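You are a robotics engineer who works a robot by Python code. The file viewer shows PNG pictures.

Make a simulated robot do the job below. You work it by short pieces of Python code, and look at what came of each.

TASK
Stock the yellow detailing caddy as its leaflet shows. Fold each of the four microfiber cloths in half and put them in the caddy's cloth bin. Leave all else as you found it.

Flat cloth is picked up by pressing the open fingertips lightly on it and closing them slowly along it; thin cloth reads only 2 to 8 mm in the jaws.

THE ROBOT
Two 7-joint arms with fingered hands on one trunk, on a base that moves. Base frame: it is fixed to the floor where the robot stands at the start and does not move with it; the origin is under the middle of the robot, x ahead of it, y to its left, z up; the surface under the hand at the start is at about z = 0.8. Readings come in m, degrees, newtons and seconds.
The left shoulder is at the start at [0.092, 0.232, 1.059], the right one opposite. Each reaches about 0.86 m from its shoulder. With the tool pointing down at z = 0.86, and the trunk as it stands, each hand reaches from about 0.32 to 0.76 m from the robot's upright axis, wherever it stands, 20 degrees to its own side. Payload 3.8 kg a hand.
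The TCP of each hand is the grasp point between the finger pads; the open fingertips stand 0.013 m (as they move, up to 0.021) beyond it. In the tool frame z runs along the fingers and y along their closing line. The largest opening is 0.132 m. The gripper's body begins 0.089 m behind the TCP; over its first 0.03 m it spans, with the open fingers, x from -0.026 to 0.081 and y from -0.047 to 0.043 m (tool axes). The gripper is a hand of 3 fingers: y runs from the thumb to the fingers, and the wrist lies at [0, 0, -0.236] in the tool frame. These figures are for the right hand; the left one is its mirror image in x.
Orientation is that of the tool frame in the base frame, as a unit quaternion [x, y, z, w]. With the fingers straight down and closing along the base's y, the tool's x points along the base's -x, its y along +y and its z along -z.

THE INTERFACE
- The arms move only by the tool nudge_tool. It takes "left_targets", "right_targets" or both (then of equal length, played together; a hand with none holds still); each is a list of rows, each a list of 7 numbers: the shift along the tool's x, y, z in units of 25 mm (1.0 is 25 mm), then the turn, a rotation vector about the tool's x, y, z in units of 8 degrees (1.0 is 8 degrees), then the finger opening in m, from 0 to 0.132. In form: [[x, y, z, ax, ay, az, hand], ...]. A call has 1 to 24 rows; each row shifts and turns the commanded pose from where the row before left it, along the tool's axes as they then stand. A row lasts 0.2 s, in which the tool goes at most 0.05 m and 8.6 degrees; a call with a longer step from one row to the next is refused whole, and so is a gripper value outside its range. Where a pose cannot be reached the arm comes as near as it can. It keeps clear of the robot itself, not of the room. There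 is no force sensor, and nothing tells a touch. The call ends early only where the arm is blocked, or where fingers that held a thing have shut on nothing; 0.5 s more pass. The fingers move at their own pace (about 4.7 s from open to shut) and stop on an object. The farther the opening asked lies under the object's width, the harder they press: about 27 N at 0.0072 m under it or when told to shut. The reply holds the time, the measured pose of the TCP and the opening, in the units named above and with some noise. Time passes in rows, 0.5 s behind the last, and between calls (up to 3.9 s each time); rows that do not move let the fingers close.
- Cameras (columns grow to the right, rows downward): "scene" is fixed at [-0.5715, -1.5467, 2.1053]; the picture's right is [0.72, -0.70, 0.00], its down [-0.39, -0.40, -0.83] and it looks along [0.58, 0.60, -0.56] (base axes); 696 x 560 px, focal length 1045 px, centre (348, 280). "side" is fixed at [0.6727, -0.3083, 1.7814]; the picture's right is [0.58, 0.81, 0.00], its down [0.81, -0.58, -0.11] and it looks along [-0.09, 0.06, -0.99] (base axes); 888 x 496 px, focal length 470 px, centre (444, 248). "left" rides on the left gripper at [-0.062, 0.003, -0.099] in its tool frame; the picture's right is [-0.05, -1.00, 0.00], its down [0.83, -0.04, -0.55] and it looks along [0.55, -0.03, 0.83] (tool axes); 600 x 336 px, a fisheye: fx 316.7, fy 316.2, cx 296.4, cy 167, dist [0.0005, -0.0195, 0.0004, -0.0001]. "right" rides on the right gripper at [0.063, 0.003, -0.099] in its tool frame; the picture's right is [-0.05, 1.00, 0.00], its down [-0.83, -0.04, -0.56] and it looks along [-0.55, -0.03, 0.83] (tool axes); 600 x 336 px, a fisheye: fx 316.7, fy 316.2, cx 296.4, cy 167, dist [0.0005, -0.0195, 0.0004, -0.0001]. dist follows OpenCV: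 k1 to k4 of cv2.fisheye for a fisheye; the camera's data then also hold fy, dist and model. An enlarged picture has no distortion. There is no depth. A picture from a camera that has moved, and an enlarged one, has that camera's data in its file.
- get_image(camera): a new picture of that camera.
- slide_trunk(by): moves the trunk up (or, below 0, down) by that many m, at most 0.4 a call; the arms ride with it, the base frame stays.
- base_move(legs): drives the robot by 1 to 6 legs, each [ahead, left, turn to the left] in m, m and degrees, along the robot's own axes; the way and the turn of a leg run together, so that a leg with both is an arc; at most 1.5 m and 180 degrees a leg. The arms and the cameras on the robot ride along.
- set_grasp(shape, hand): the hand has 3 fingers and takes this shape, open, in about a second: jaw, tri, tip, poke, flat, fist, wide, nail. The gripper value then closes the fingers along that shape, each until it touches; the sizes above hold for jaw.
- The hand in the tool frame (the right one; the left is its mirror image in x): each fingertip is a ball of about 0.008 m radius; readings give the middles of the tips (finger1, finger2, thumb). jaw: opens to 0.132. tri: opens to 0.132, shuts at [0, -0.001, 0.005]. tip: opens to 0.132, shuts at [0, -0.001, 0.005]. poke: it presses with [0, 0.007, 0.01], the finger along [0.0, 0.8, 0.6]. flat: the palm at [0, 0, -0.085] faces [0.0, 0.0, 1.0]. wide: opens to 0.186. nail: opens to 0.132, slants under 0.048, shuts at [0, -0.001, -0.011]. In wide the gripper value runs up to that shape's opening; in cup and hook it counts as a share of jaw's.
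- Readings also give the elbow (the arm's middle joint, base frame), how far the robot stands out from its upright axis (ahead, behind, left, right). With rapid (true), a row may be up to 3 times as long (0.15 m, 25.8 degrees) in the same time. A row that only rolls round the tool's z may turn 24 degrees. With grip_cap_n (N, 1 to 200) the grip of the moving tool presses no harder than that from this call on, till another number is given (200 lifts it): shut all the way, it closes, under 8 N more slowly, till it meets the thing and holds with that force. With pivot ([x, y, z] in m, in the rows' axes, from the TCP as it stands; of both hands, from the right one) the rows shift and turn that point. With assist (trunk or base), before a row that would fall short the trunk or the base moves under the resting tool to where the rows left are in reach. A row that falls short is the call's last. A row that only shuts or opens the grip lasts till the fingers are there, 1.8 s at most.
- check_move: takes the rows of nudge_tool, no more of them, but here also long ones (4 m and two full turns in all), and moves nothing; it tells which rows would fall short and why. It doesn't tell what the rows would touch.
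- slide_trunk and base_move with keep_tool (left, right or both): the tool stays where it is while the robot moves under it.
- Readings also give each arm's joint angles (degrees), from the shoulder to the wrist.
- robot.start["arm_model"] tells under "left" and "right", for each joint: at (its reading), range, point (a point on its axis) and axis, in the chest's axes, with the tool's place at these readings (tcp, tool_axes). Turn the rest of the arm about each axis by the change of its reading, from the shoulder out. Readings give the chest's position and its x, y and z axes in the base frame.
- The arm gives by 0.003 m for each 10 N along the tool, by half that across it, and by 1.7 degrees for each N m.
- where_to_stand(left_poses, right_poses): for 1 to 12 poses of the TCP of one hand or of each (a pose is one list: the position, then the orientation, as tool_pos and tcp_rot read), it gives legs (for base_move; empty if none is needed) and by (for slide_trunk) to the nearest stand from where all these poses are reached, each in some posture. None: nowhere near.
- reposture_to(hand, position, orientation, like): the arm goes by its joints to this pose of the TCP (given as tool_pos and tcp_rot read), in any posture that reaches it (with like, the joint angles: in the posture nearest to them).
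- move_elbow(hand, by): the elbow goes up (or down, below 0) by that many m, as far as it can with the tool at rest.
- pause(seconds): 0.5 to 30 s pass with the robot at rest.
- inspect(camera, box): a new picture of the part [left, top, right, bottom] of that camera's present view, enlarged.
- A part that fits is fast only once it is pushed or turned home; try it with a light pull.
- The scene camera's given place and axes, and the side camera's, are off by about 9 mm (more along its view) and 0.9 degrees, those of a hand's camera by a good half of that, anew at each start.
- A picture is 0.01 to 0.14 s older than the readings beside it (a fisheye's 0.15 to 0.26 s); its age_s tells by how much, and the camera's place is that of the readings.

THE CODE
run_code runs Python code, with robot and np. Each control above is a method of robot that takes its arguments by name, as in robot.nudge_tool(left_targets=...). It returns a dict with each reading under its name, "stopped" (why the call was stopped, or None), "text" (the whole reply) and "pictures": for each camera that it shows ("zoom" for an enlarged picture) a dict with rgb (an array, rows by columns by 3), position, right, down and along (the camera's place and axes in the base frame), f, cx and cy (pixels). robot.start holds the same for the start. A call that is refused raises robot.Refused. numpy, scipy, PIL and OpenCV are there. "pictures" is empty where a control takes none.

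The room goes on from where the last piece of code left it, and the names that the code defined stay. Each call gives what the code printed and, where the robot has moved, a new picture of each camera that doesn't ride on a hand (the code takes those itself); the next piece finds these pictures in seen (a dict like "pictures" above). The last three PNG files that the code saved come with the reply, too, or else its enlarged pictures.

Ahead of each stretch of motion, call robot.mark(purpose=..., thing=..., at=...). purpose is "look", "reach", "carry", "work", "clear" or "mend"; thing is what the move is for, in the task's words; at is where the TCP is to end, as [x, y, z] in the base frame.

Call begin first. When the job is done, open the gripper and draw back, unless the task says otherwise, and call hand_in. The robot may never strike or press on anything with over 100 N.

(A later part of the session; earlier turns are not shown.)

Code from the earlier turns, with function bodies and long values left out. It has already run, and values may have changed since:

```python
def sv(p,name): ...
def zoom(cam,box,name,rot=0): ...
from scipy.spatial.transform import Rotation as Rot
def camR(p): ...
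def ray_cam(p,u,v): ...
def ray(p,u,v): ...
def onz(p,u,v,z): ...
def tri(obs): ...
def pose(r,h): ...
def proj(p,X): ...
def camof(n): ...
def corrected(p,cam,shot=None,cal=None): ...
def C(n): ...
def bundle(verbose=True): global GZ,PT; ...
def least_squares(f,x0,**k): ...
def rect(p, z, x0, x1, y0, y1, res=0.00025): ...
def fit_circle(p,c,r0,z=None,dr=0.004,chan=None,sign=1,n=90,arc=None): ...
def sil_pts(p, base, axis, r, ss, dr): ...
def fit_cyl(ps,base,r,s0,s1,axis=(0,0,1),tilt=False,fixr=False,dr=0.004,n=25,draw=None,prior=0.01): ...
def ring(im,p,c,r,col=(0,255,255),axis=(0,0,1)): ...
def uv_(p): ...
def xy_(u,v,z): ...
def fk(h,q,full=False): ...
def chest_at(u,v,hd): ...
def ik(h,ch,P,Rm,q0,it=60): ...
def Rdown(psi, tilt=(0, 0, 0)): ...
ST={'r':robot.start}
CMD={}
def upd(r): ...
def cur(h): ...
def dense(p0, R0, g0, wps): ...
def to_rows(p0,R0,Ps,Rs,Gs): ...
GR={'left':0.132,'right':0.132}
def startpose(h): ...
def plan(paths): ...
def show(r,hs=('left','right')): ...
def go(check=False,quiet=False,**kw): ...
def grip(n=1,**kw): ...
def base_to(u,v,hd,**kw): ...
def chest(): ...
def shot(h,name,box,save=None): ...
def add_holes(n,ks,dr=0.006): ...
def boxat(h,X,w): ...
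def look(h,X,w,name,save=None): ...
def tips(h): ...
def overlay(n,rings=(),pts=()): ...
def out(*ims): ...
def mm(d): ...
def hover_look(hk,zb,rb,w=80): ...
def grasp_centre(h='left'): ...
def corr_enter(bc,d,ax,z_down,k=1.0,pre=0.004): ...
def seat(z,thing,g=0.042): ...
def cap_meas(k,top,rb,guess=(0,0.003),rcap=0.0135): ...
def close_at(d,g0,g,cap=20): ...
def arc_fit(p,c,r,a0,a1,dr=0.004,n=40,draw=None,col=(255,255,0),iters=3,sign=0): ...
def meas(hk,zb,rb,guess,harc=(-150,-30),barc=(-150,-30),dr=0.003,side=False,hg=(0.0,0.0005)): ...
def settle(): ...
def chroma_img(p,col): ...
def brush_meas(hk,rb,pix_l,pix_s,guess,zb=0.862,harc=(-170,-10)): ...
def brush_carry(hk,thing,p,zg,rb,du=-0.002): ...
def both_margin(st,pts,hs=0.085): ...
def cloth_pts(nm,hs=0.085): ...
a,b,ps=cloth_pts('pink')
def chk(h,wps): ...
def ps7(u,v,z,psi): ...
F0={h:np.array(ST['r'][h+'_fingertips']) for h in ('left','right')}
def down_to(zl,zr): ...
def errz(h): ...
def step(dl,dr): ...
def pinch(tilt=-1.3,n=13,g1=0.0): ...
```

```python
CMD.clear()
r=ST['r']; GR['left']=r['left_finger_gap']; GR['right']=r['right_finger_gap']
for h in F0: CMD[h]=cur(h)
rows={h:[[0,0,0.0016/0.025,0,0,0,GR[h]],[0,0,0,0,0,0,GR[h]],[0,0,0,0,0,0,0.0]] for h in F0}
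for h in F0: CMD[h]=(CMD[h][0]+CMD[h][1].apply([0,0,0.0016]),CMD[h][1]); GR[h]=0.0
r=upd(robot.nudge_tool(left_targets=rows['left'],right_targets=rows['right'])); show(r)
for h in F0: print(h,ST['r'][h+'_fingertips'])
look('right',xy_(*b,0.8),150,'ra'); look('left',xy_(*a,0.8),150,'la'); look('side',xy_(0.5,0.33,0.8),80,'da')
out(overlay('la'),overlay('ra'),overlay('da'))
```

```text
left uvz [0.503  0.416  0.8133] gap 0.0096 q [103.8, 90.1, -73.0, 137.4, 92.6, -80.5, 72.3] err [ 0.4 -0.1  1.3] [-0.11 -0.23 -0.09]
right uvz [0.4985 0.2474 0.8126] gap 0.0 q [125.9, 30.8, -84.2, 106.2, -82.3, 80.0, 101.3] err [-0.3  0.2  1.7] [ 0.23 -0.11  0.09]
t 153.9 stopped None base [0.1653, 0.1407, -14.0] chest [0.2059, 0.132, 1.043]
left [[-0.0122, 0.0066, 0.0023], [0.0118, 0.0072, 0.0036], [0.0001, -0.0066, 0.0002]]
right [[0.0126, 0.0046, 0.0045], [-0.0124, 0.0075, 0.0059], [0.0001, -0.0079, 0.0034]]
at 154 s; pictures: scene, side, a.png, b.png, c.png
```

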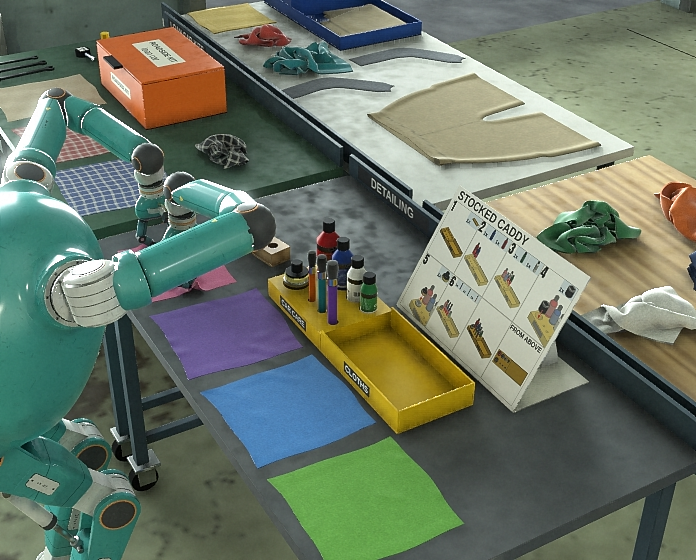

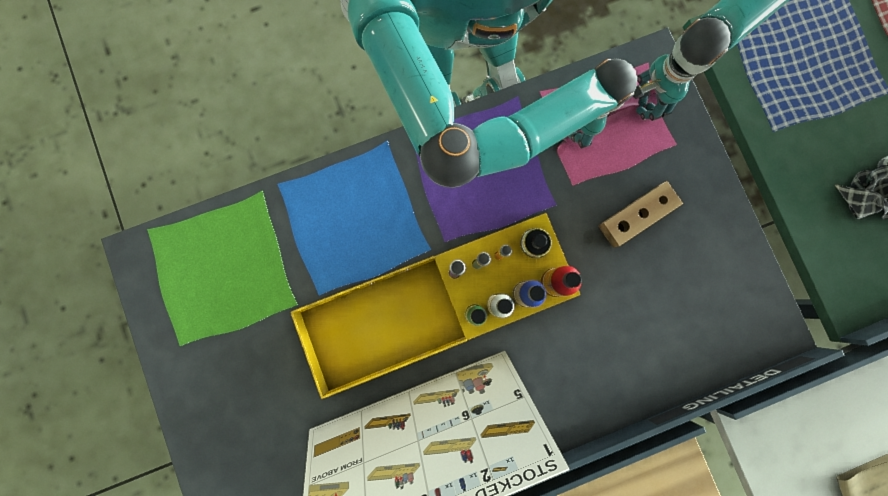

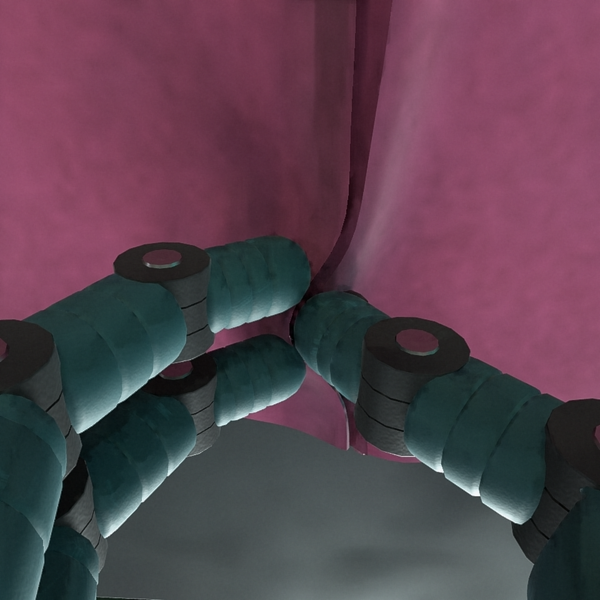

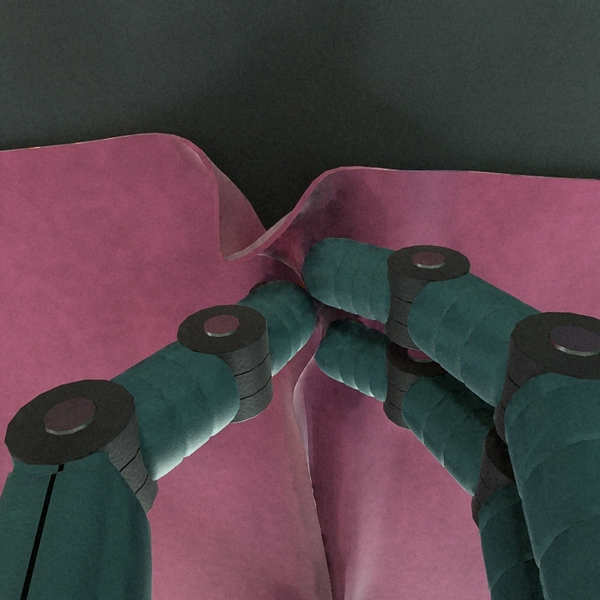

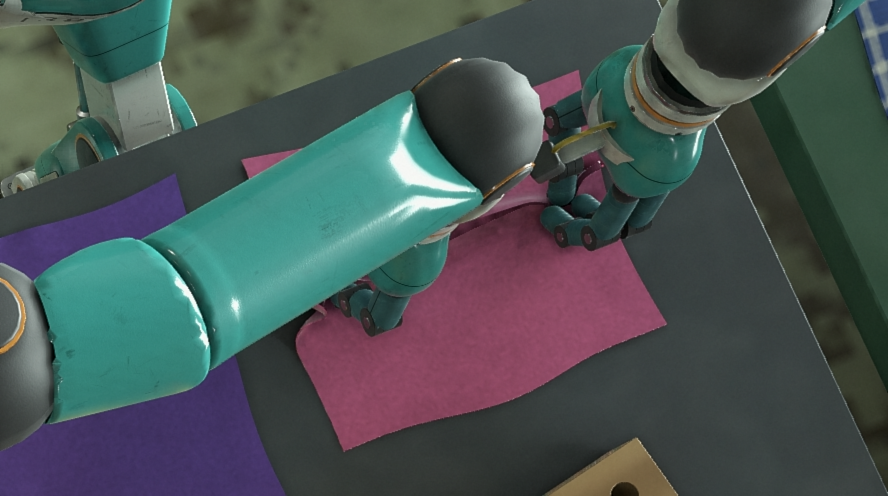

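```python
robot.mark(purpose='work',thing='pink microfiber cloth',at=(CMD['left'][0]+[0,0,0.14]).tolist())
go(left=[dict(p=CMD['left'][0]+[0,0,0.035],v=0.06)],right=[dict(p=CMD['right'][0]+[0,0,0.035],v=0.06)])
for h in F0: print(h,ST['r'][h+'_fingertips'])
look('right',xy_(*b,0.83),168,'ra'); look('left',xy_(*a,0.83),168,'la'); look('scene',xy_(0.5,0.33,0.83),70,'sa')
out(overlay('la'),overlay('ra'),overlay('sa'))
```

```text
4 rows
left uvz [0.5032 0.416  0.8453] gap 0.0067 q [107.1, 91.4, -69.9, 137.0, 98.4, -83.9, 71.3] err [ 0.5 -0.2 -1.7] [-0.16  0.02 -0.  ]
right uvz [0.4999 0.2477 0.8452] gap 0.0 q [128.6, 31.8, -81.5, 105.7, -78.9, 82.7, 100.7] err [ 1.1  0.1 -0.7] [-0.   -0.   -0.07]
t 155.3 stopped None base [0.1653, 0.1407, -14.0] chest [0.2068, 0.1321, 1.0426]
left [[-0.0119, 0.0077, 0.0036], [0.0122, 0.0062, 0.0036], [-0.0002, -0.0057, 0.001]]
right [[0.0126, 0.0046, 0.0045], [-0.0118, 0.0045, 0.0053], [0.0002, -0.0066, 0.0038]]
at 155 s; pictures: scene, side, a.png, b.png, c.png
```

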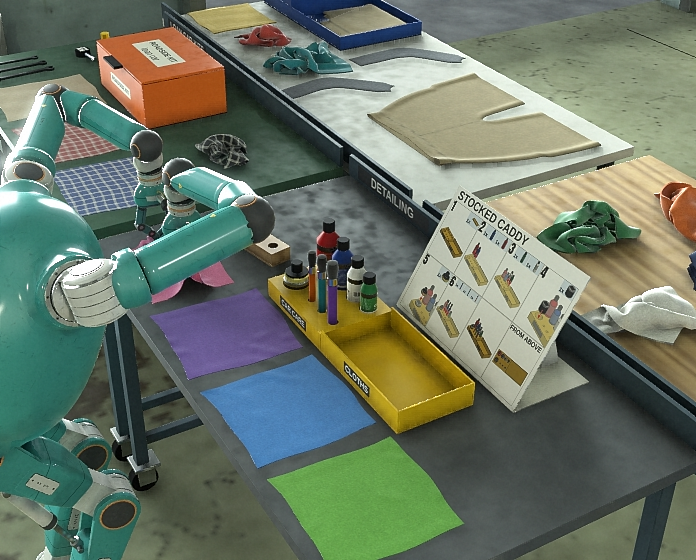

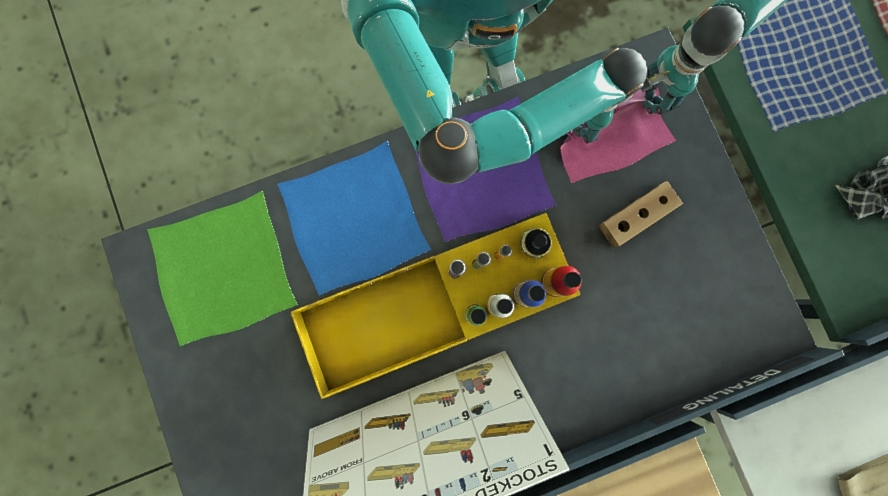

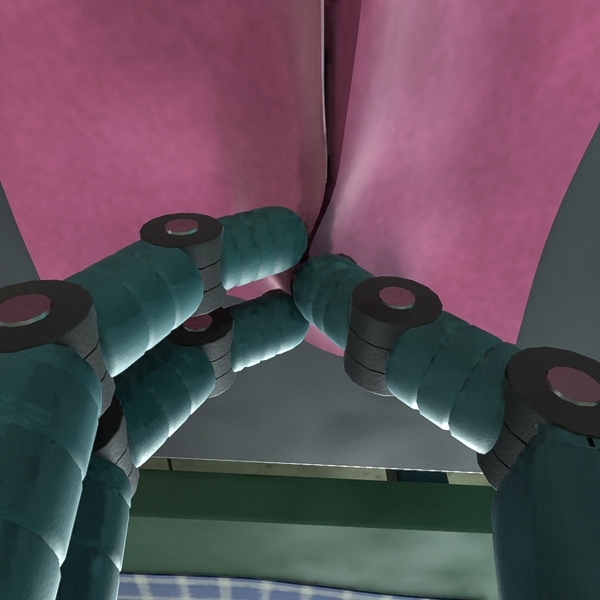

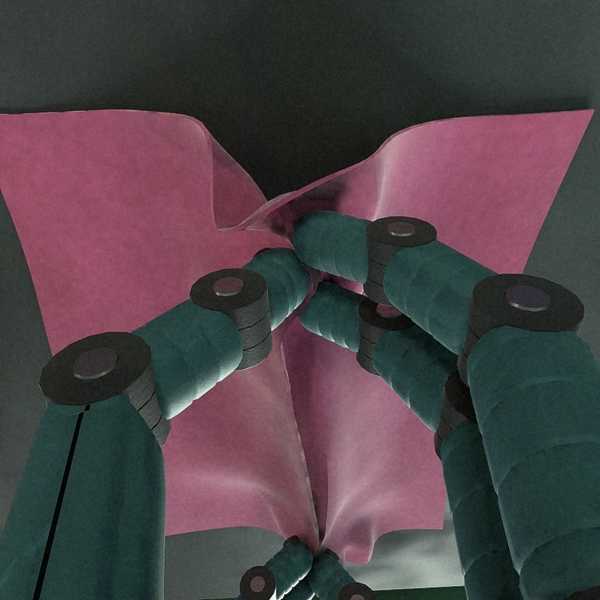

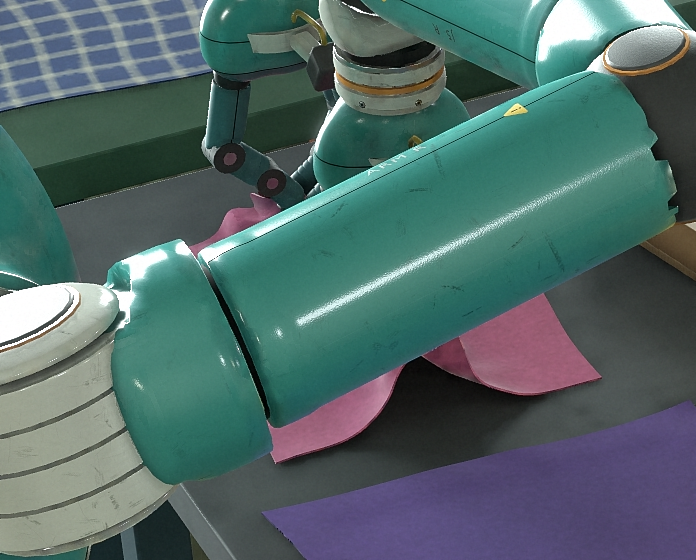

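```python
go(left=[dict(p=np.r_[CMD['left'][0][:2],0.955],R=Rdown(0),v=0.1)],right=[dict(p=np.r_[CMD['right'][0][:2],0.955],R=Rdown(180),v=0.1)])
for h in F0: print(h,ST['r'][h+'_fingertips'])
look('right',xy_(*b,0.88),168,'ra'); look('left',xy_(*a,0.88),168,'la'); look('side',xy_(0.5,0.33,0.88),70,'da')
out(overlay('la'),overlay('ra'),overlay('da'))
```

```text
7 rows
left uvz [0.5026 0.4157 0.9547] gap 0.0067 q [118.4, 91.6, -60.7, 129.8, 115.3, -97.9, 69.7] err [-0.1 -0.3 -0.3] [-0.18 -0.14  0.22]
right uvz [0.5004 0.2477 0.9546] gap 0.0 q [137.6, 34.2, -73.6, 101.4, -68.7, 91.9, 98.3] err [ 1.6 -0.  -0.4] [ 0.04  0.32 -0.1 ]
t 157.1 stopped None base [0.1653, 0.1407, -14.0] chest [0.2068, 0.132, 1.0426]
left [[-0.0119, 0.0077, 0.0036], [0.0122, 0.0062, 0.0036], [-0.0002, -0.0057, 0.001]]
right [[0.0126, 0.0046, 0.0045], [-0.0118, 0.0045, 0.0053], [0.0002, -0.0066, 0.0038]]
at 158 s; pictures: scene, side, a.png, b.png, c.png
```

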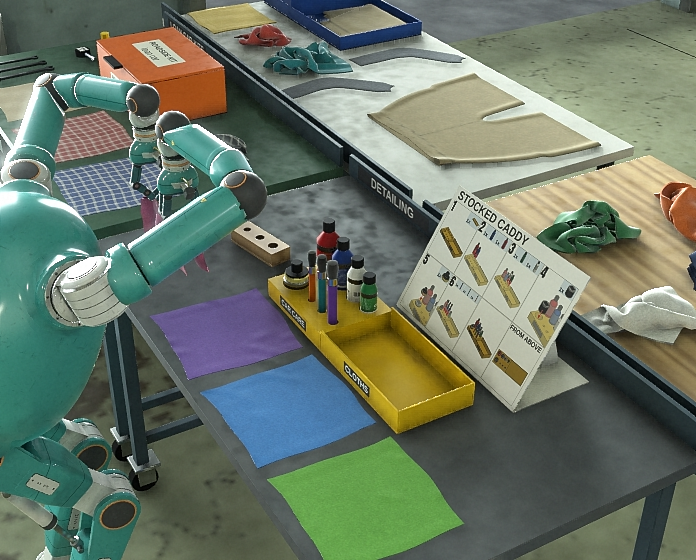

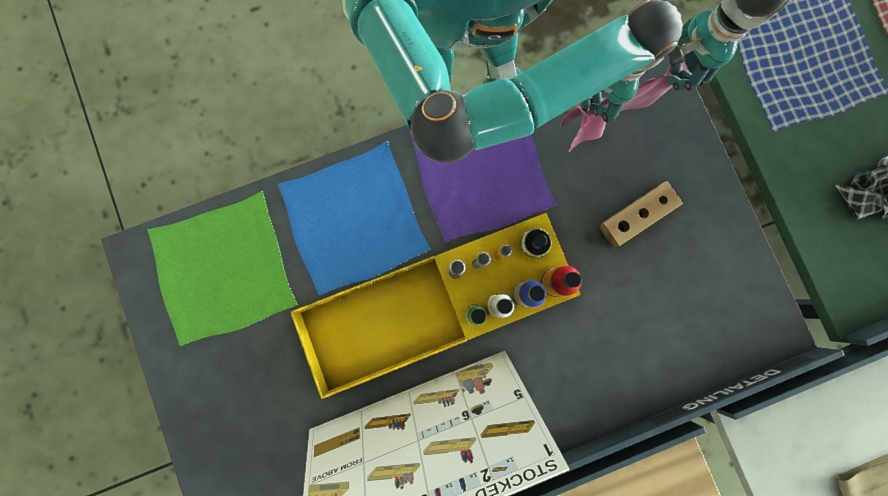

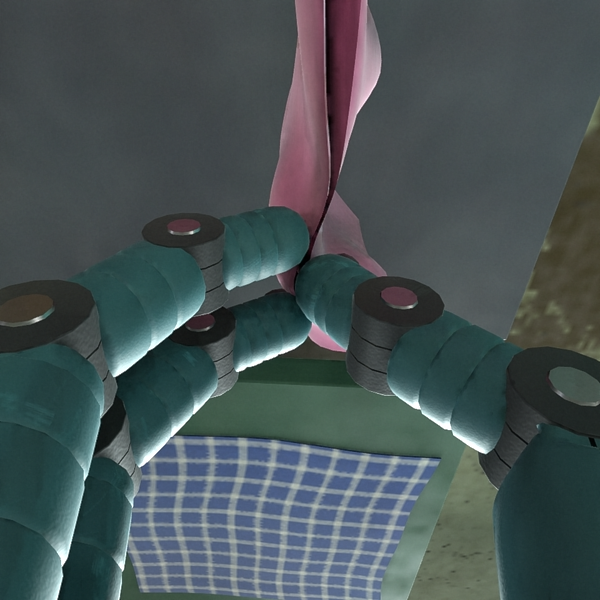

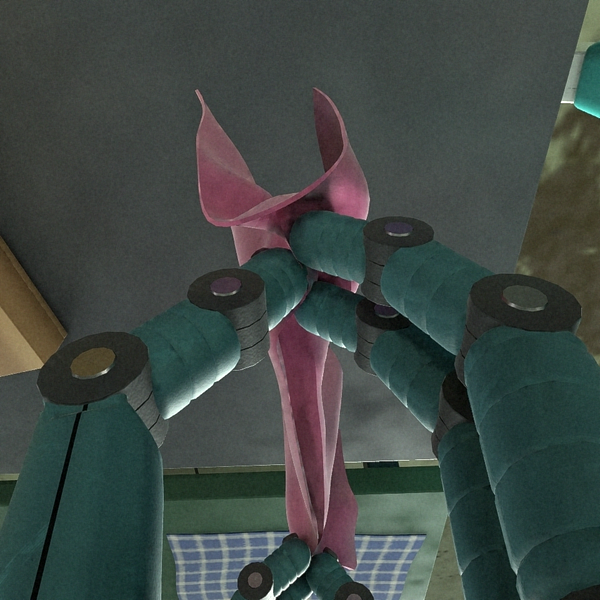

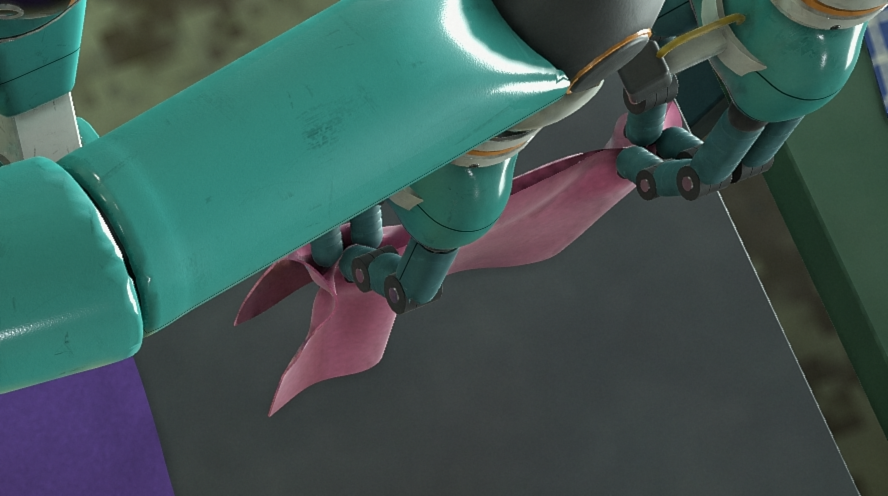

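```python
for o in [[('ra',197,90),('da',270,416)],[('ra',315,89),('da',235,325)]]:
    X,e=tri([(C(n),u,v) for n,u,v in o]); print(uv_(X),e)
robot.mark(purpose='carry',thing='pink microfiber cloth',at=xy_(0.765,-0.182,0.84).tolist())
base_to(0.13,-0.25,-13.9)
look('scene',xy_(0.5,-0.1,0.9),70,'sa'); look('side',xy_(0.5,-0.1,0.88),80,'da')
out(overlay('sa'),overlay('da'))
```

```text
[0.5435 0.2155 0.8413] [0.0003, 0.0003]
[0.4903 0.2147 0.8532] [0.0014, 0.0014]
left uvz [ 0.5035 -0.0115  0.9545] gap 0.0067 q [118.3, 91.6, -60.7, 129.8, 115.2, -97.9, 69.6]
right uvz [ 0.5011 -0.1803  0.9541] gap 0.0 q [137.6, 34.3, -73.6, 101.5, -68.7, 91.9, 98.4]
t 162.6 stopped None base [0.0583, -0.2716, -14.2] chest [0.1052, -0.2839, 1.0429]
base uv [ 0.1217 -0.2497  0.    ]
at 163 s; pictures: scene, side, a.png, b.png
```

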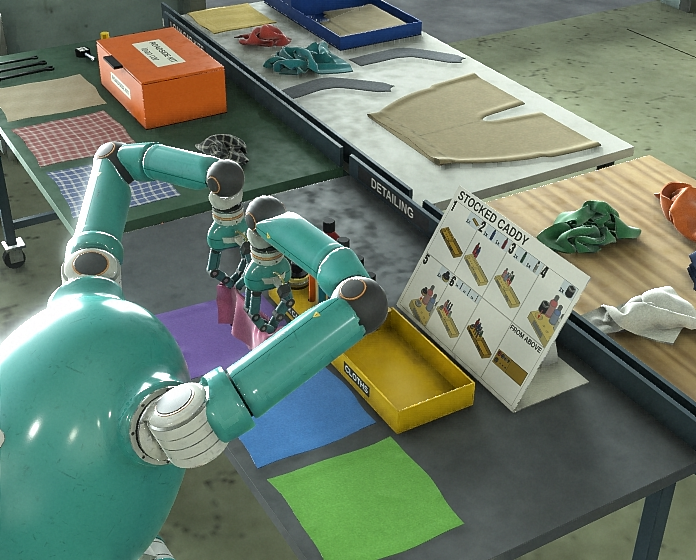

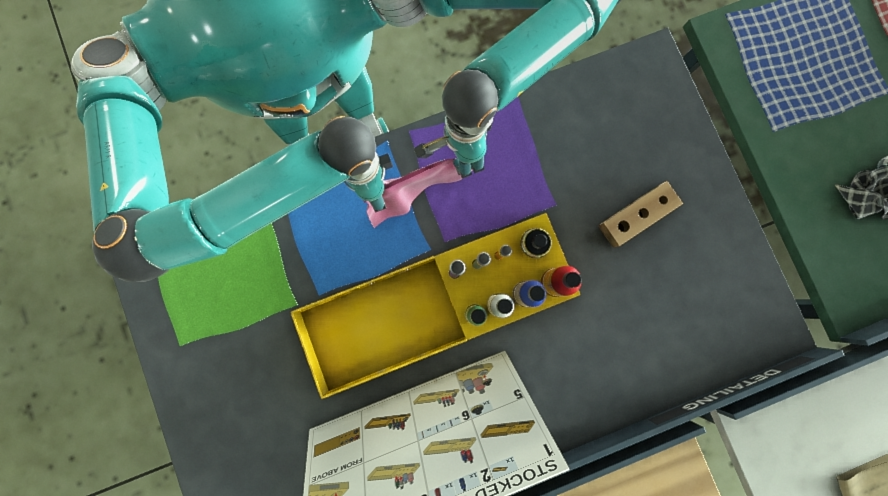

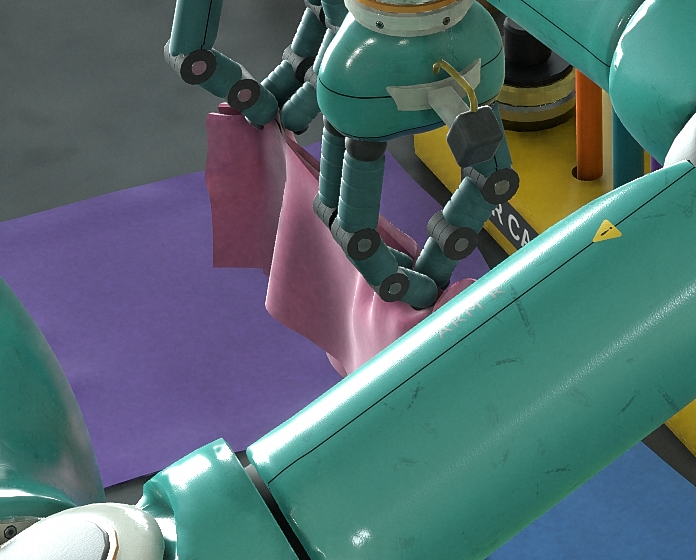

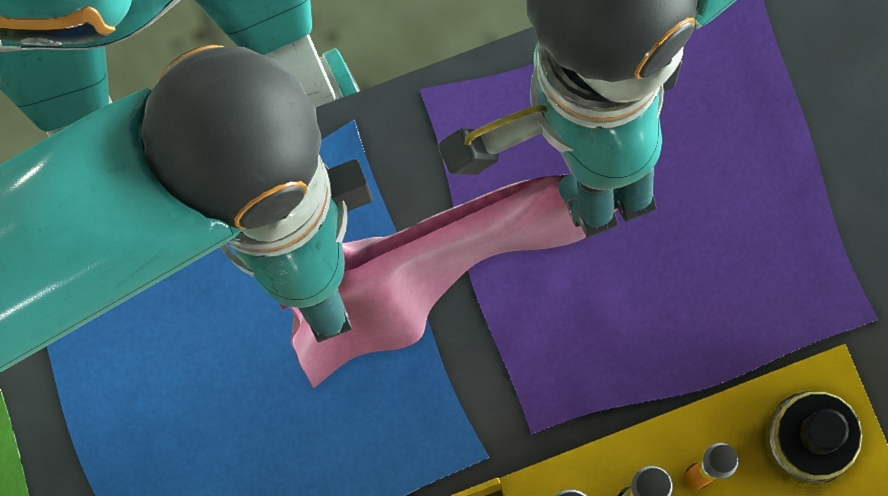

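```python
VB=-0.267
def two(wps,hs=0.0845,**kw):
    L=[];R=[]
    for w in wps:
        w=dict(w); u,v,z=w.pop('c'); t=w.pop('tilt',0); h_=w.pop('hs',hs); ps=w.pop('ps',0)
        e=np.array([-np.sin(np.radians(ps)),np.cos(np.radians(ps))])*h_
        L.append(dict(w,p=xy_(u+e[0],v+e[1],z),R=Rdown(ps,(0,t,0)))); R.append(dict(w,p=xy_(u-e[0],v-e[1],z),R=Rdown(180+ps,(0,t,0))))
    return go(left=L,right=R,**kw)
lay=[dict(c=(0.57,VB,0.94),b=0.06,v=0.15),dict(c=(0.68,VB,0.908),b=0.04,v=0.1),dict(c=(0.74,VB,0.878),b=0.03,v=0.08),dict(c=(0.778,VB,0.862),v=0.06)]
r=two(lay,check=True)
def binlook():
    look('right',xy_(0.74,VB-0.05,0.82),168,'ra'); look('side',xy_(0.73,VB,0.82),62,'da'); look('scene',xy_(0.73,VB,0.84),68,'sa')
    out(overlay('ra'),overlay('da'),overlay('sa'))
if 'every row' in r['text']:
    two(lay); print(ST['r']['left_elbow'],ST['r']['right_elbow']); binlook()
```

```text
21 rows: every row is in reach
left fingertips at the last pose, as now bent (base frame): [[0.716, -0.377, 0.858], [0.72, -0.353, 0.859], [0.706, -0.362, 0.861]]
right fingertips at the last pose, as now bent (base frame): [[0.664, -0.538, 0.859], [0.67, -0.514, 0.858], [0.678, -0.529, 0.859]]
21 rows
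left uvz [ 0.7777 -0.1818  0.8621] gap 0.0067 q [120.7, 34.5, -74.2, 50.5, 92.6, -94.2, 42.7] err [-0.2  0.8  0.1] [ 0.02  0.16 -0.1 ]
right uvz [ 0.7775 -0.3497  0.8619] gap 0.0 q [121.6, 39.1, -78.8, 54.2, -83.6, 91.8, 41.4] err [-0.   1.9 -0.1] [-0.09 -0.07  0.22]
t 168.2 stopped None base [0.0584, -0.2713, -14.2] chest [0.1052, -0.2828, 1.0435]
[0.525, -0.131, 1.076] [0.394, -0.638, 1.0851]
at 168 s; pictures: scene, side, a.png, b.png, c.png
```

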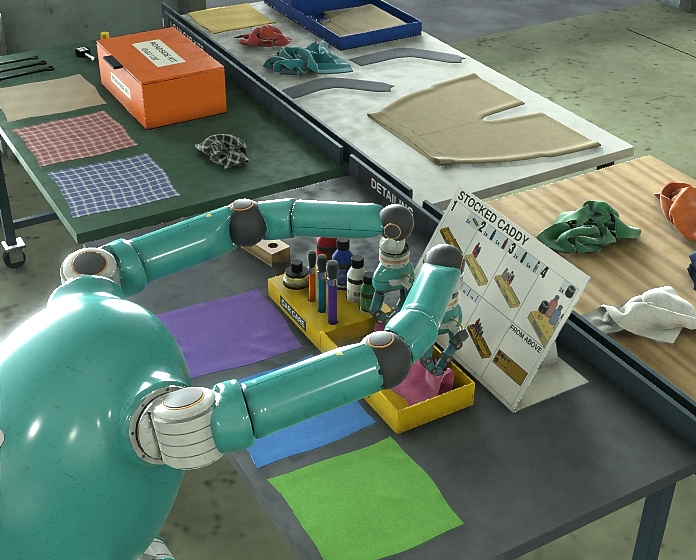

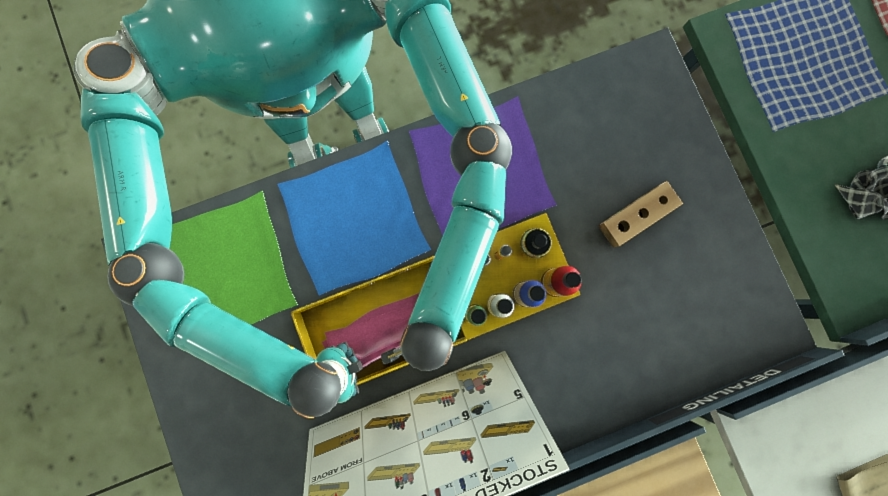

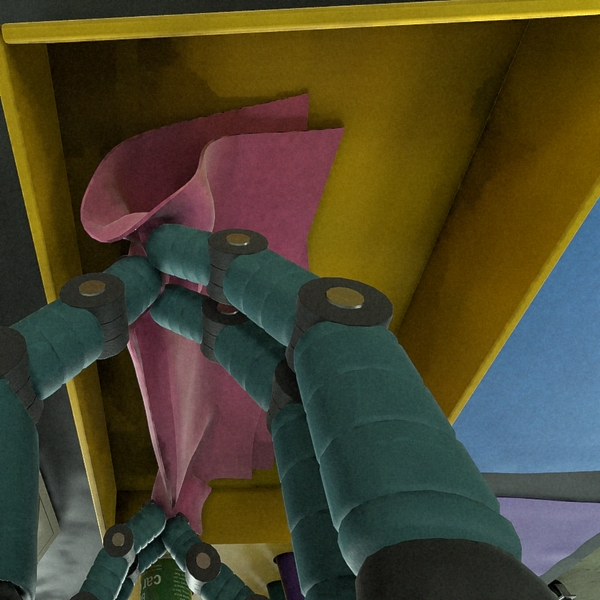

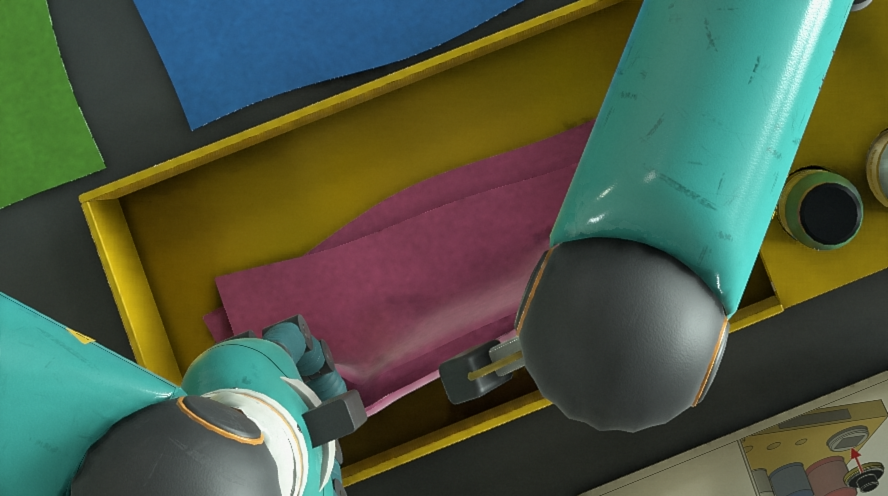

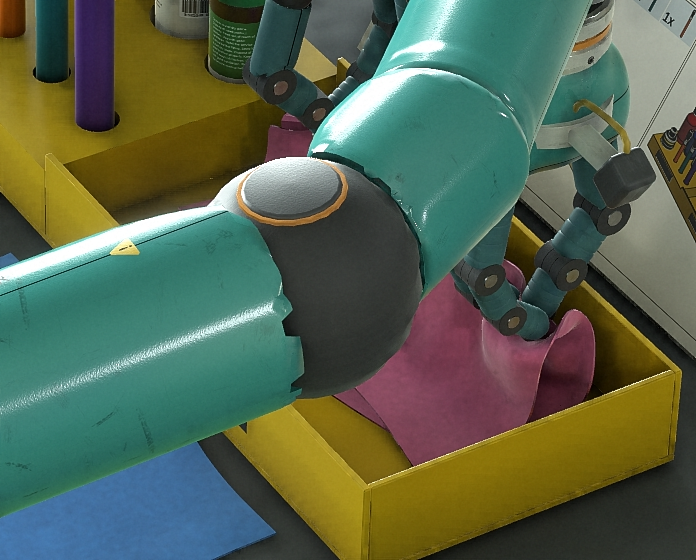

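```python
robot.mark(purpose='mend',thing='pink microfiber cloth',at=xy_(0.753,VB+0.0845,0.83).tolist())
lay=[dict(c=(0.72,VB,0.925),b=0.04,v=0.13),dict(c=(0.685,VB,0.985),b=0.03,v=0.13),dict(c=(0.605,VB,0.985),b=0.035,v=0.13),dict(c=(0.605,VB,0.93),b=0.025,v=0.12),dict(c=(0.655,VB,0.888),b=0.025,v=0.09),dict(c=(0.703,VB,0.846),b=0.025,v=0.07),dict(c=(0.753,VB,0.831),v=0.05)]
r=two(lay,check=True)
if 'every row' in r['text']:
    two(lay); print(ST['r']['left_elbow'],ST['r']['right_elbow']); binlook()
```

```text
25 rows: every row is in reach
left fingertips at the last pose, as now bent (base frame): [[0.692, -0.371, 0.827], [0.696, -0.347, 0.828], [0.681, -0.356, 0.83]]
right fingertips at the last pose, as now bent (base frame): [[0.64, -0.532, 0.828], [0.646, -0.509, 0.827], [0.654, -0.523, 0.828]]
25 rows
left uvz [ 0.7522 -0.1822  0.8302] gap 0.0067 q [118.9, 39.2, -78.5, 62.9, 95.0, -89.2, 49.8] err [-0.7  0.5 -0.8] [ 0.02  0.16 -0.1 ]
right uvz [ 0.7537 -0.3504  0.8307] gap 0.0 q [118.4, 43.2, -79.2, 65.5, -84.6, 88.6, 47.8] err [ 0.9  0.9 -0.3] [-0.09 -0.07  0.22]
t 174.3 stopped None base [0.0584, -0.2713, -14.2] chest [0.1056, -0.283, 1.0425]
[0.53, -0.103, 1.069] [0.3841, -0.6631, 1.0721]
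at 174 s; pictures: scene, side, a.png, b.png, c.png
```

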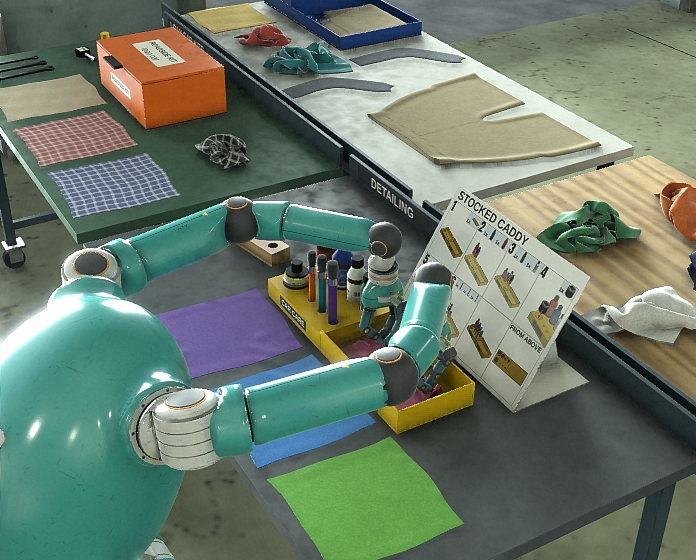

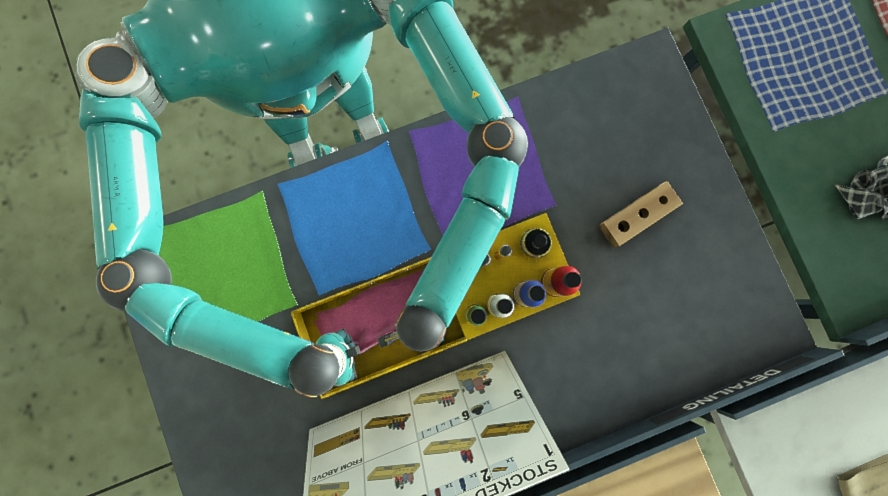

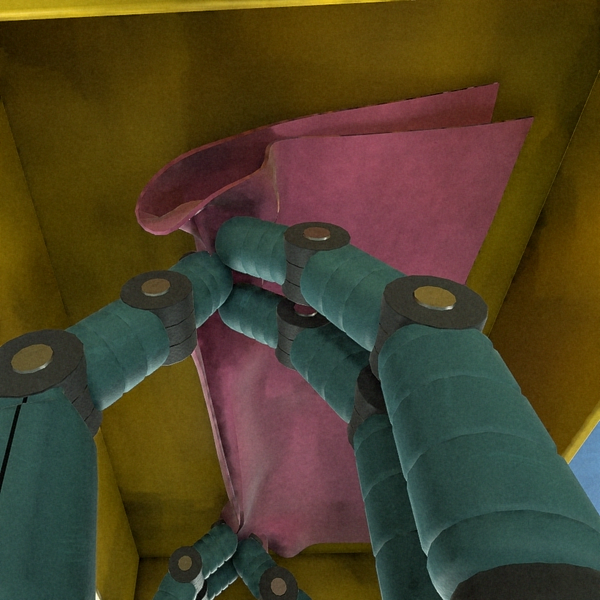

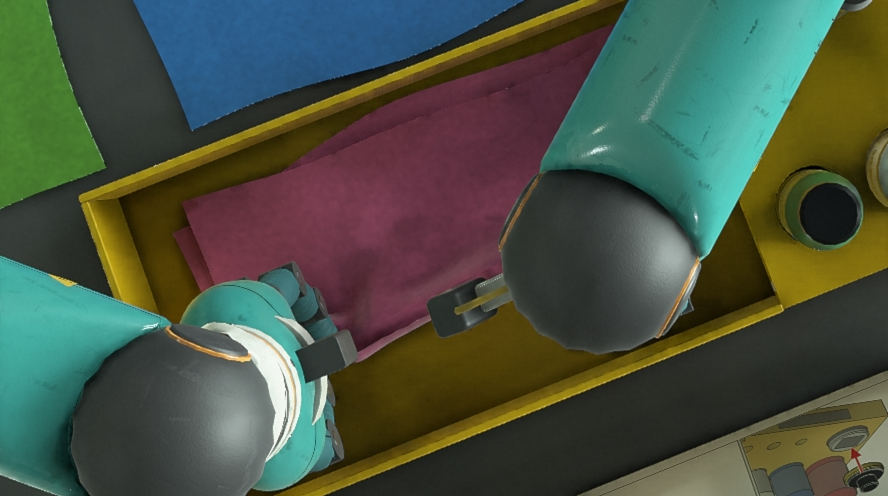

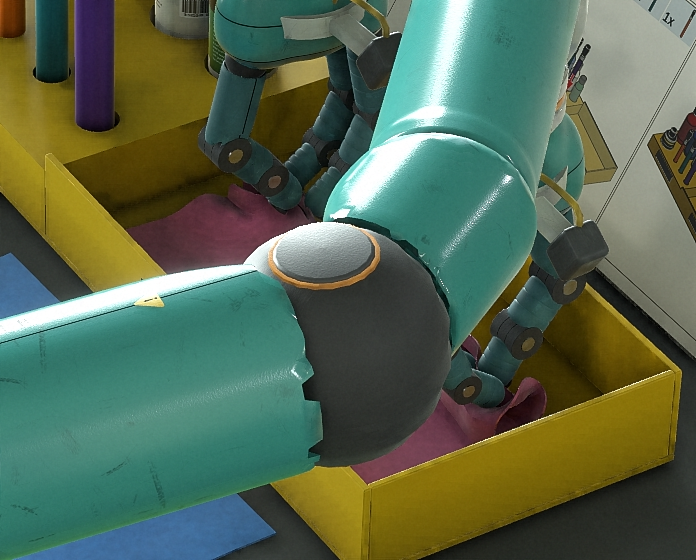

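```python
robot.mark(purpose='clear',thing='pink microfiber cloth',at=xy_(0.755,VB+0.0845,0.9).tolist())
grip(left=0.02,right=0.02)
two([dict(c=(0.758,VB,0.86),g=0.03,v=0.06,b=0.01),dict(c=(0.755,VB,0.895),g=0.04,v=0.1)])
binlook()
```

```text
left uvz [ 0.7524 -0.1812  0.8304] gap 0.0202 q [118.9, 39.4, -78.5, 63.2, 94.9, -89.2, 49.9] err [-0.3  1.4 -0.6] [ 0.02  0.16 -0.1 ]
right uvz [ 0.7535 -0.351   0.8309] gap 0.0218 q [118.4, 43.3, -79.2, 65.8, -84.6, 88.5, 48.0] err [ 0.6  0.4 -0.1] [-0.09 -0.07  0.06]
t 175.4 stopped None base [0.0584, -0.2713, -14.2] chest [0.1055, -0.283, 1.0425]
6 rows
left uvz [ 0.755  -0.1816  0.8949] gap 0.039 q [124.6, 39.4, -77.5, 59.6, 98.0, -94.7, 48.0] err [ 0.2  0.9 -0.1] [ 0.02  0.16 -0.1 ]
right uvz [ 0.7553 -0.3502  0.8951] gap 0.04 q [123.7, 43.3, -77.4, 62.6, -82.2, 94.6, 46.4] err [0.6 1.2 0.1] [-0.09 -0.07  0.06]
t 177.0 stopped None base [0.0584, -0.2713, -14.2] chest [0.1053, -0.283, 1.0438]
at 177 s; pictures: scene, side, a.png, b.png, c.png
```

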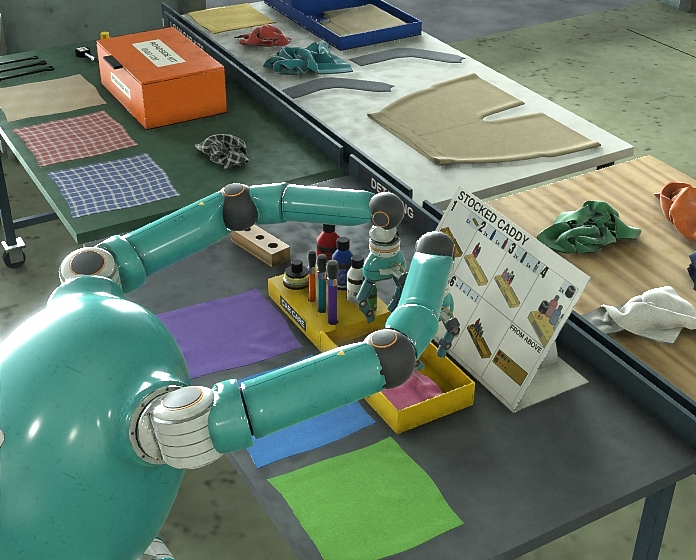

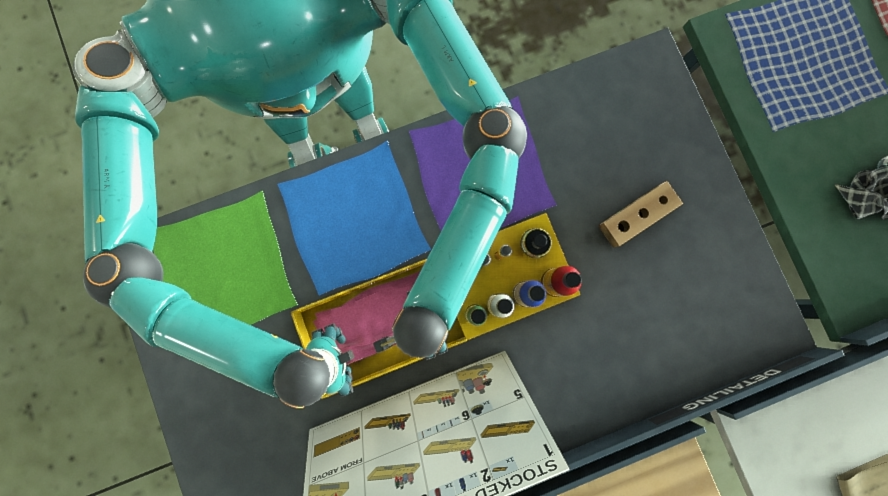

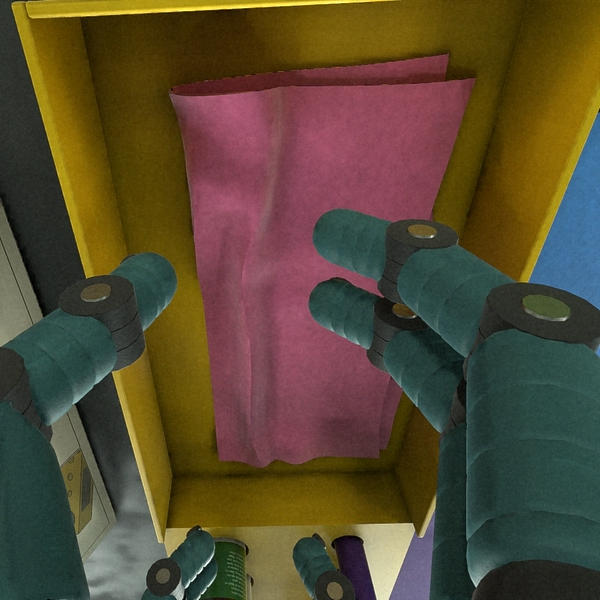

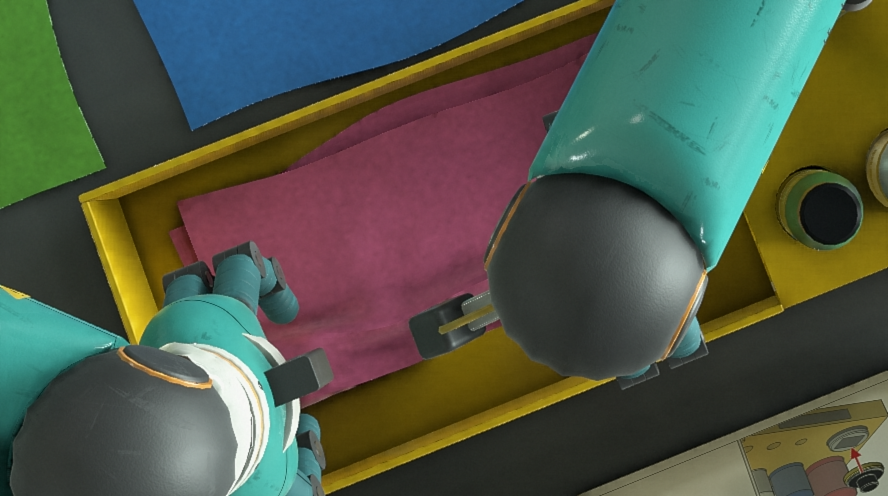

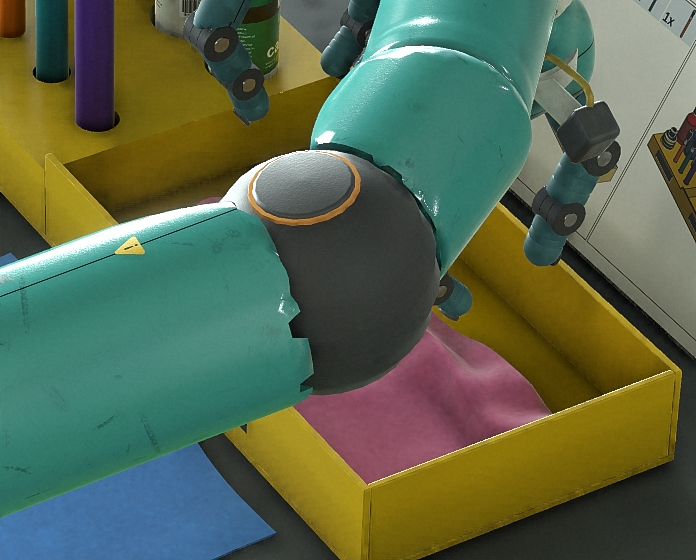

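```python
TX=Rot.from_rotvec([np.radians(-1.4),0,0])
def to_cloth(nm,via,zl=0.8113,zr=0.8108,check=False):
    a,b,ps=cloth_pts(nm); L=[];R=[]
    for (u,v,z,bl) in via:
        L.append(dict(p=xy_(u,v+0.085,z),b=bl,v=0.2)); R.append(dict(p=xy_(u,v-0.085,z),b=bl,v=0.2))
    for P,c,zz,o in [(L,a,zl,0),(R,b,zr,180)]:
        P+=[dict(p=xy_(*c,0.87),R=Rdown(o+ps)*TX,g=0.041,b=0.035,v=0.2),dict(p=xy_(*c,zz+0.008),v=0.1),dict(p=xy_(*c,zz),v=0.022)]
    r=go(check=True,left=L,right=R)
    if 'every row' in r['text'] and not check:
        robot.mark(purpose='reach',thing=nm+' microfiber cloth',at=xy_(*a,zl).tolist())
        go(left=L,right=R)
    return a,b,ps
a,b,ps=to_cloth('blue',[(0.6,VB,0.897,0.04)])
look('right',xy_(*b,0.8),168,'ra'); look('side',xy_(0.73,VB,0.82),62,'da')
out(overlay('ra'),overlay('da'))
```

```text
13 rows: every row is in reach
left fingertips at the last pose, as now bent (base frame): [[0.469, -0.292, 0.807], [0.475, -0.269, 0.807], [0.417, -0.268, 0.806]]
right fingertips at the last pose, as now bent (base frame): [[0.376, -0.445, 0.807], [0.382, -0.422, 0.807], [0.435, -0.447, 0.806]]
13 rows
left uvz [ 0.4968 -0.1595  0.8128] gap 0.0403 q [114.9, 59.8, -78.3, 131.4, 91.3, -83.9, 98.2] err [-0.7  0.8  1.5] [ 0.12  0.33 -0.18]
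right uvz [ 0.5001 -0.329   0.8122] gap 0.0406 q [116.9, 57.4, -80.2, 127.6, -86.0, 82.5, 95.0] err [0.5 1.1 1.4] [ 0.04 -0.34 -0.25]
t 180.1 stopped None base [0.0583, -0.2713, -14.2] chest [0.1049, -0.2829, 1.0436]
at 180 s; pictures: scene, side, a.png, b.png
```

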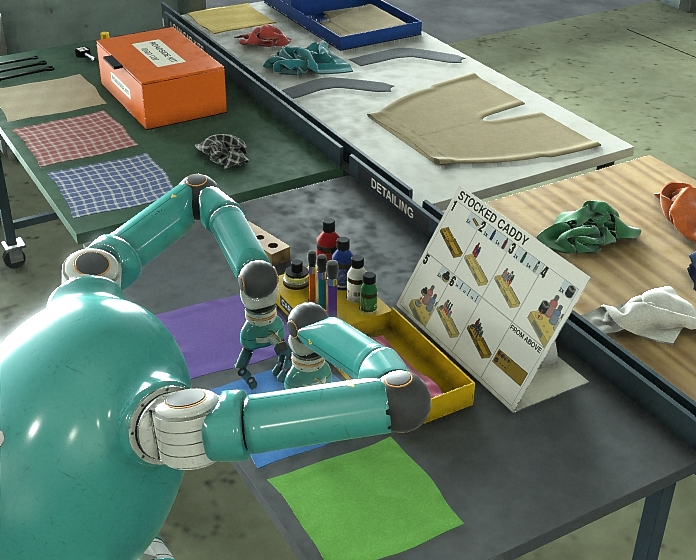

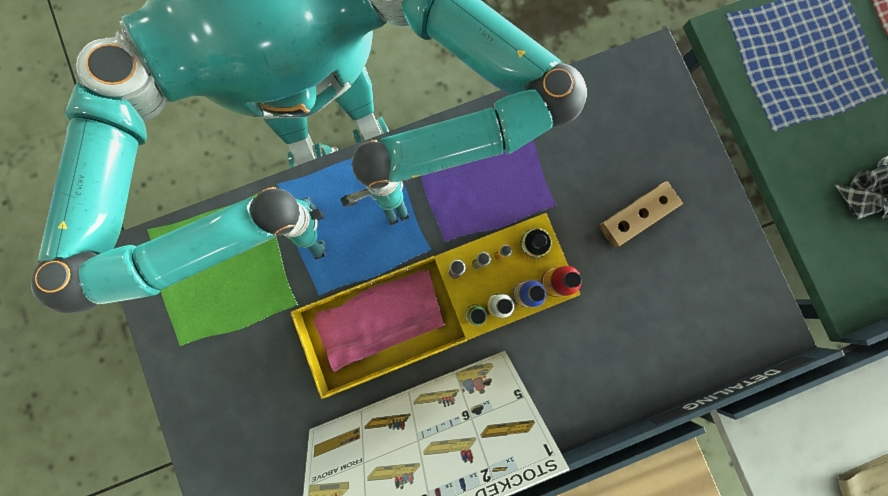

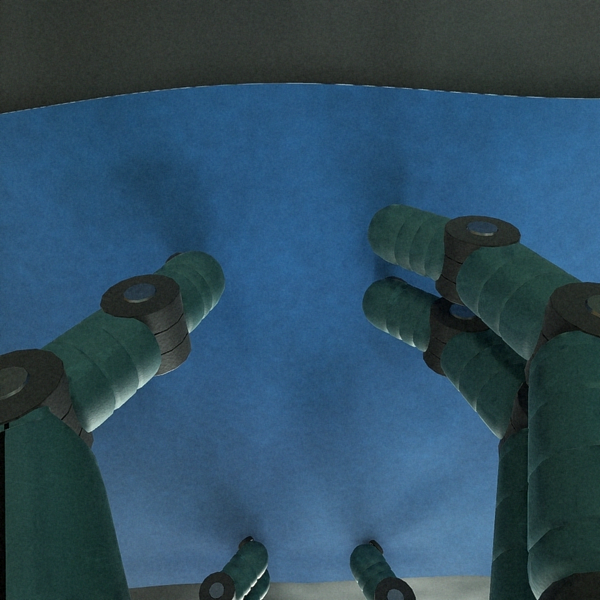

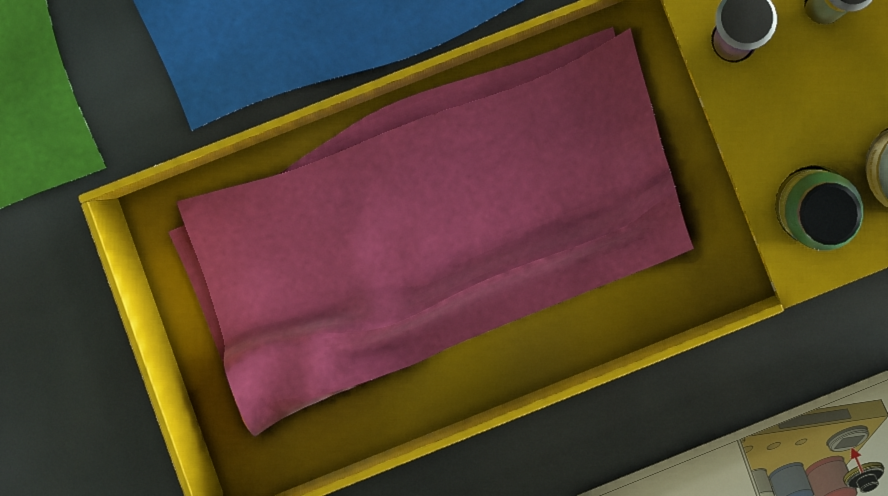

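```python
def pinch(nm):
    robot.mark(purpose='work',thing=nm+' microfiber cloth',at=CMD['left'][0].tolist())
    r=grip(left=0.0,right=0.0)
    if r['stopped']: CMD.clear(); [CMD.__setitem__(h,cur(h)) for h in F0]
    for h in F0: print(h,ST['r'][h+'_fingertips'])
    c=(CMD['left'][0]+CMD['right'][0])/2
    look('right',CMD['right'][0],168,'ra'); look('left',CMD['left'][0],168,'la'); look('side',c,80,'da')
    out(overlay('la'),overlay('ra'),overlay('da'))
pinch('blue')
```

```text
left uvz [ 0.4969 -0.1598  0.813 ] gap 0.0 q [115.0, 59.7, -78.3, 131.5, 91.2, -84.0, 98.5] err [-0.7  0.5  1.7] [ 0.1   0.16 -0.18]
right uvz [ 0.5011 -0.3296  0.8132] gap 0.0 q [117.0, 57.5, -80.1, 127.6, -85.9, 82.6, 94.9] err [1.4 0.3 2.4] [-0.05 -0.42 -0.25]
t 183.5 stopped stopped in row 1 (right hand): the held thing left the tool; the commanded pose is now the measured one base [0.0584, -0.2713, -14.2] chest [0.1053, -0.2831, 1.0435]
left [[-0.0123, -0.0051, 0.003], [0.0117, -0.0071, 0.0011], [-0.0002, -0.0015, 0.0017]]
right [[0.0118, -0.0002, 0.0057], [-0.0115, -0.0005, 0.005], [0.0001, -0.0119, 0.0041]]
at 184 s; pictures: scene, side, a.png, b.png, c.png
```

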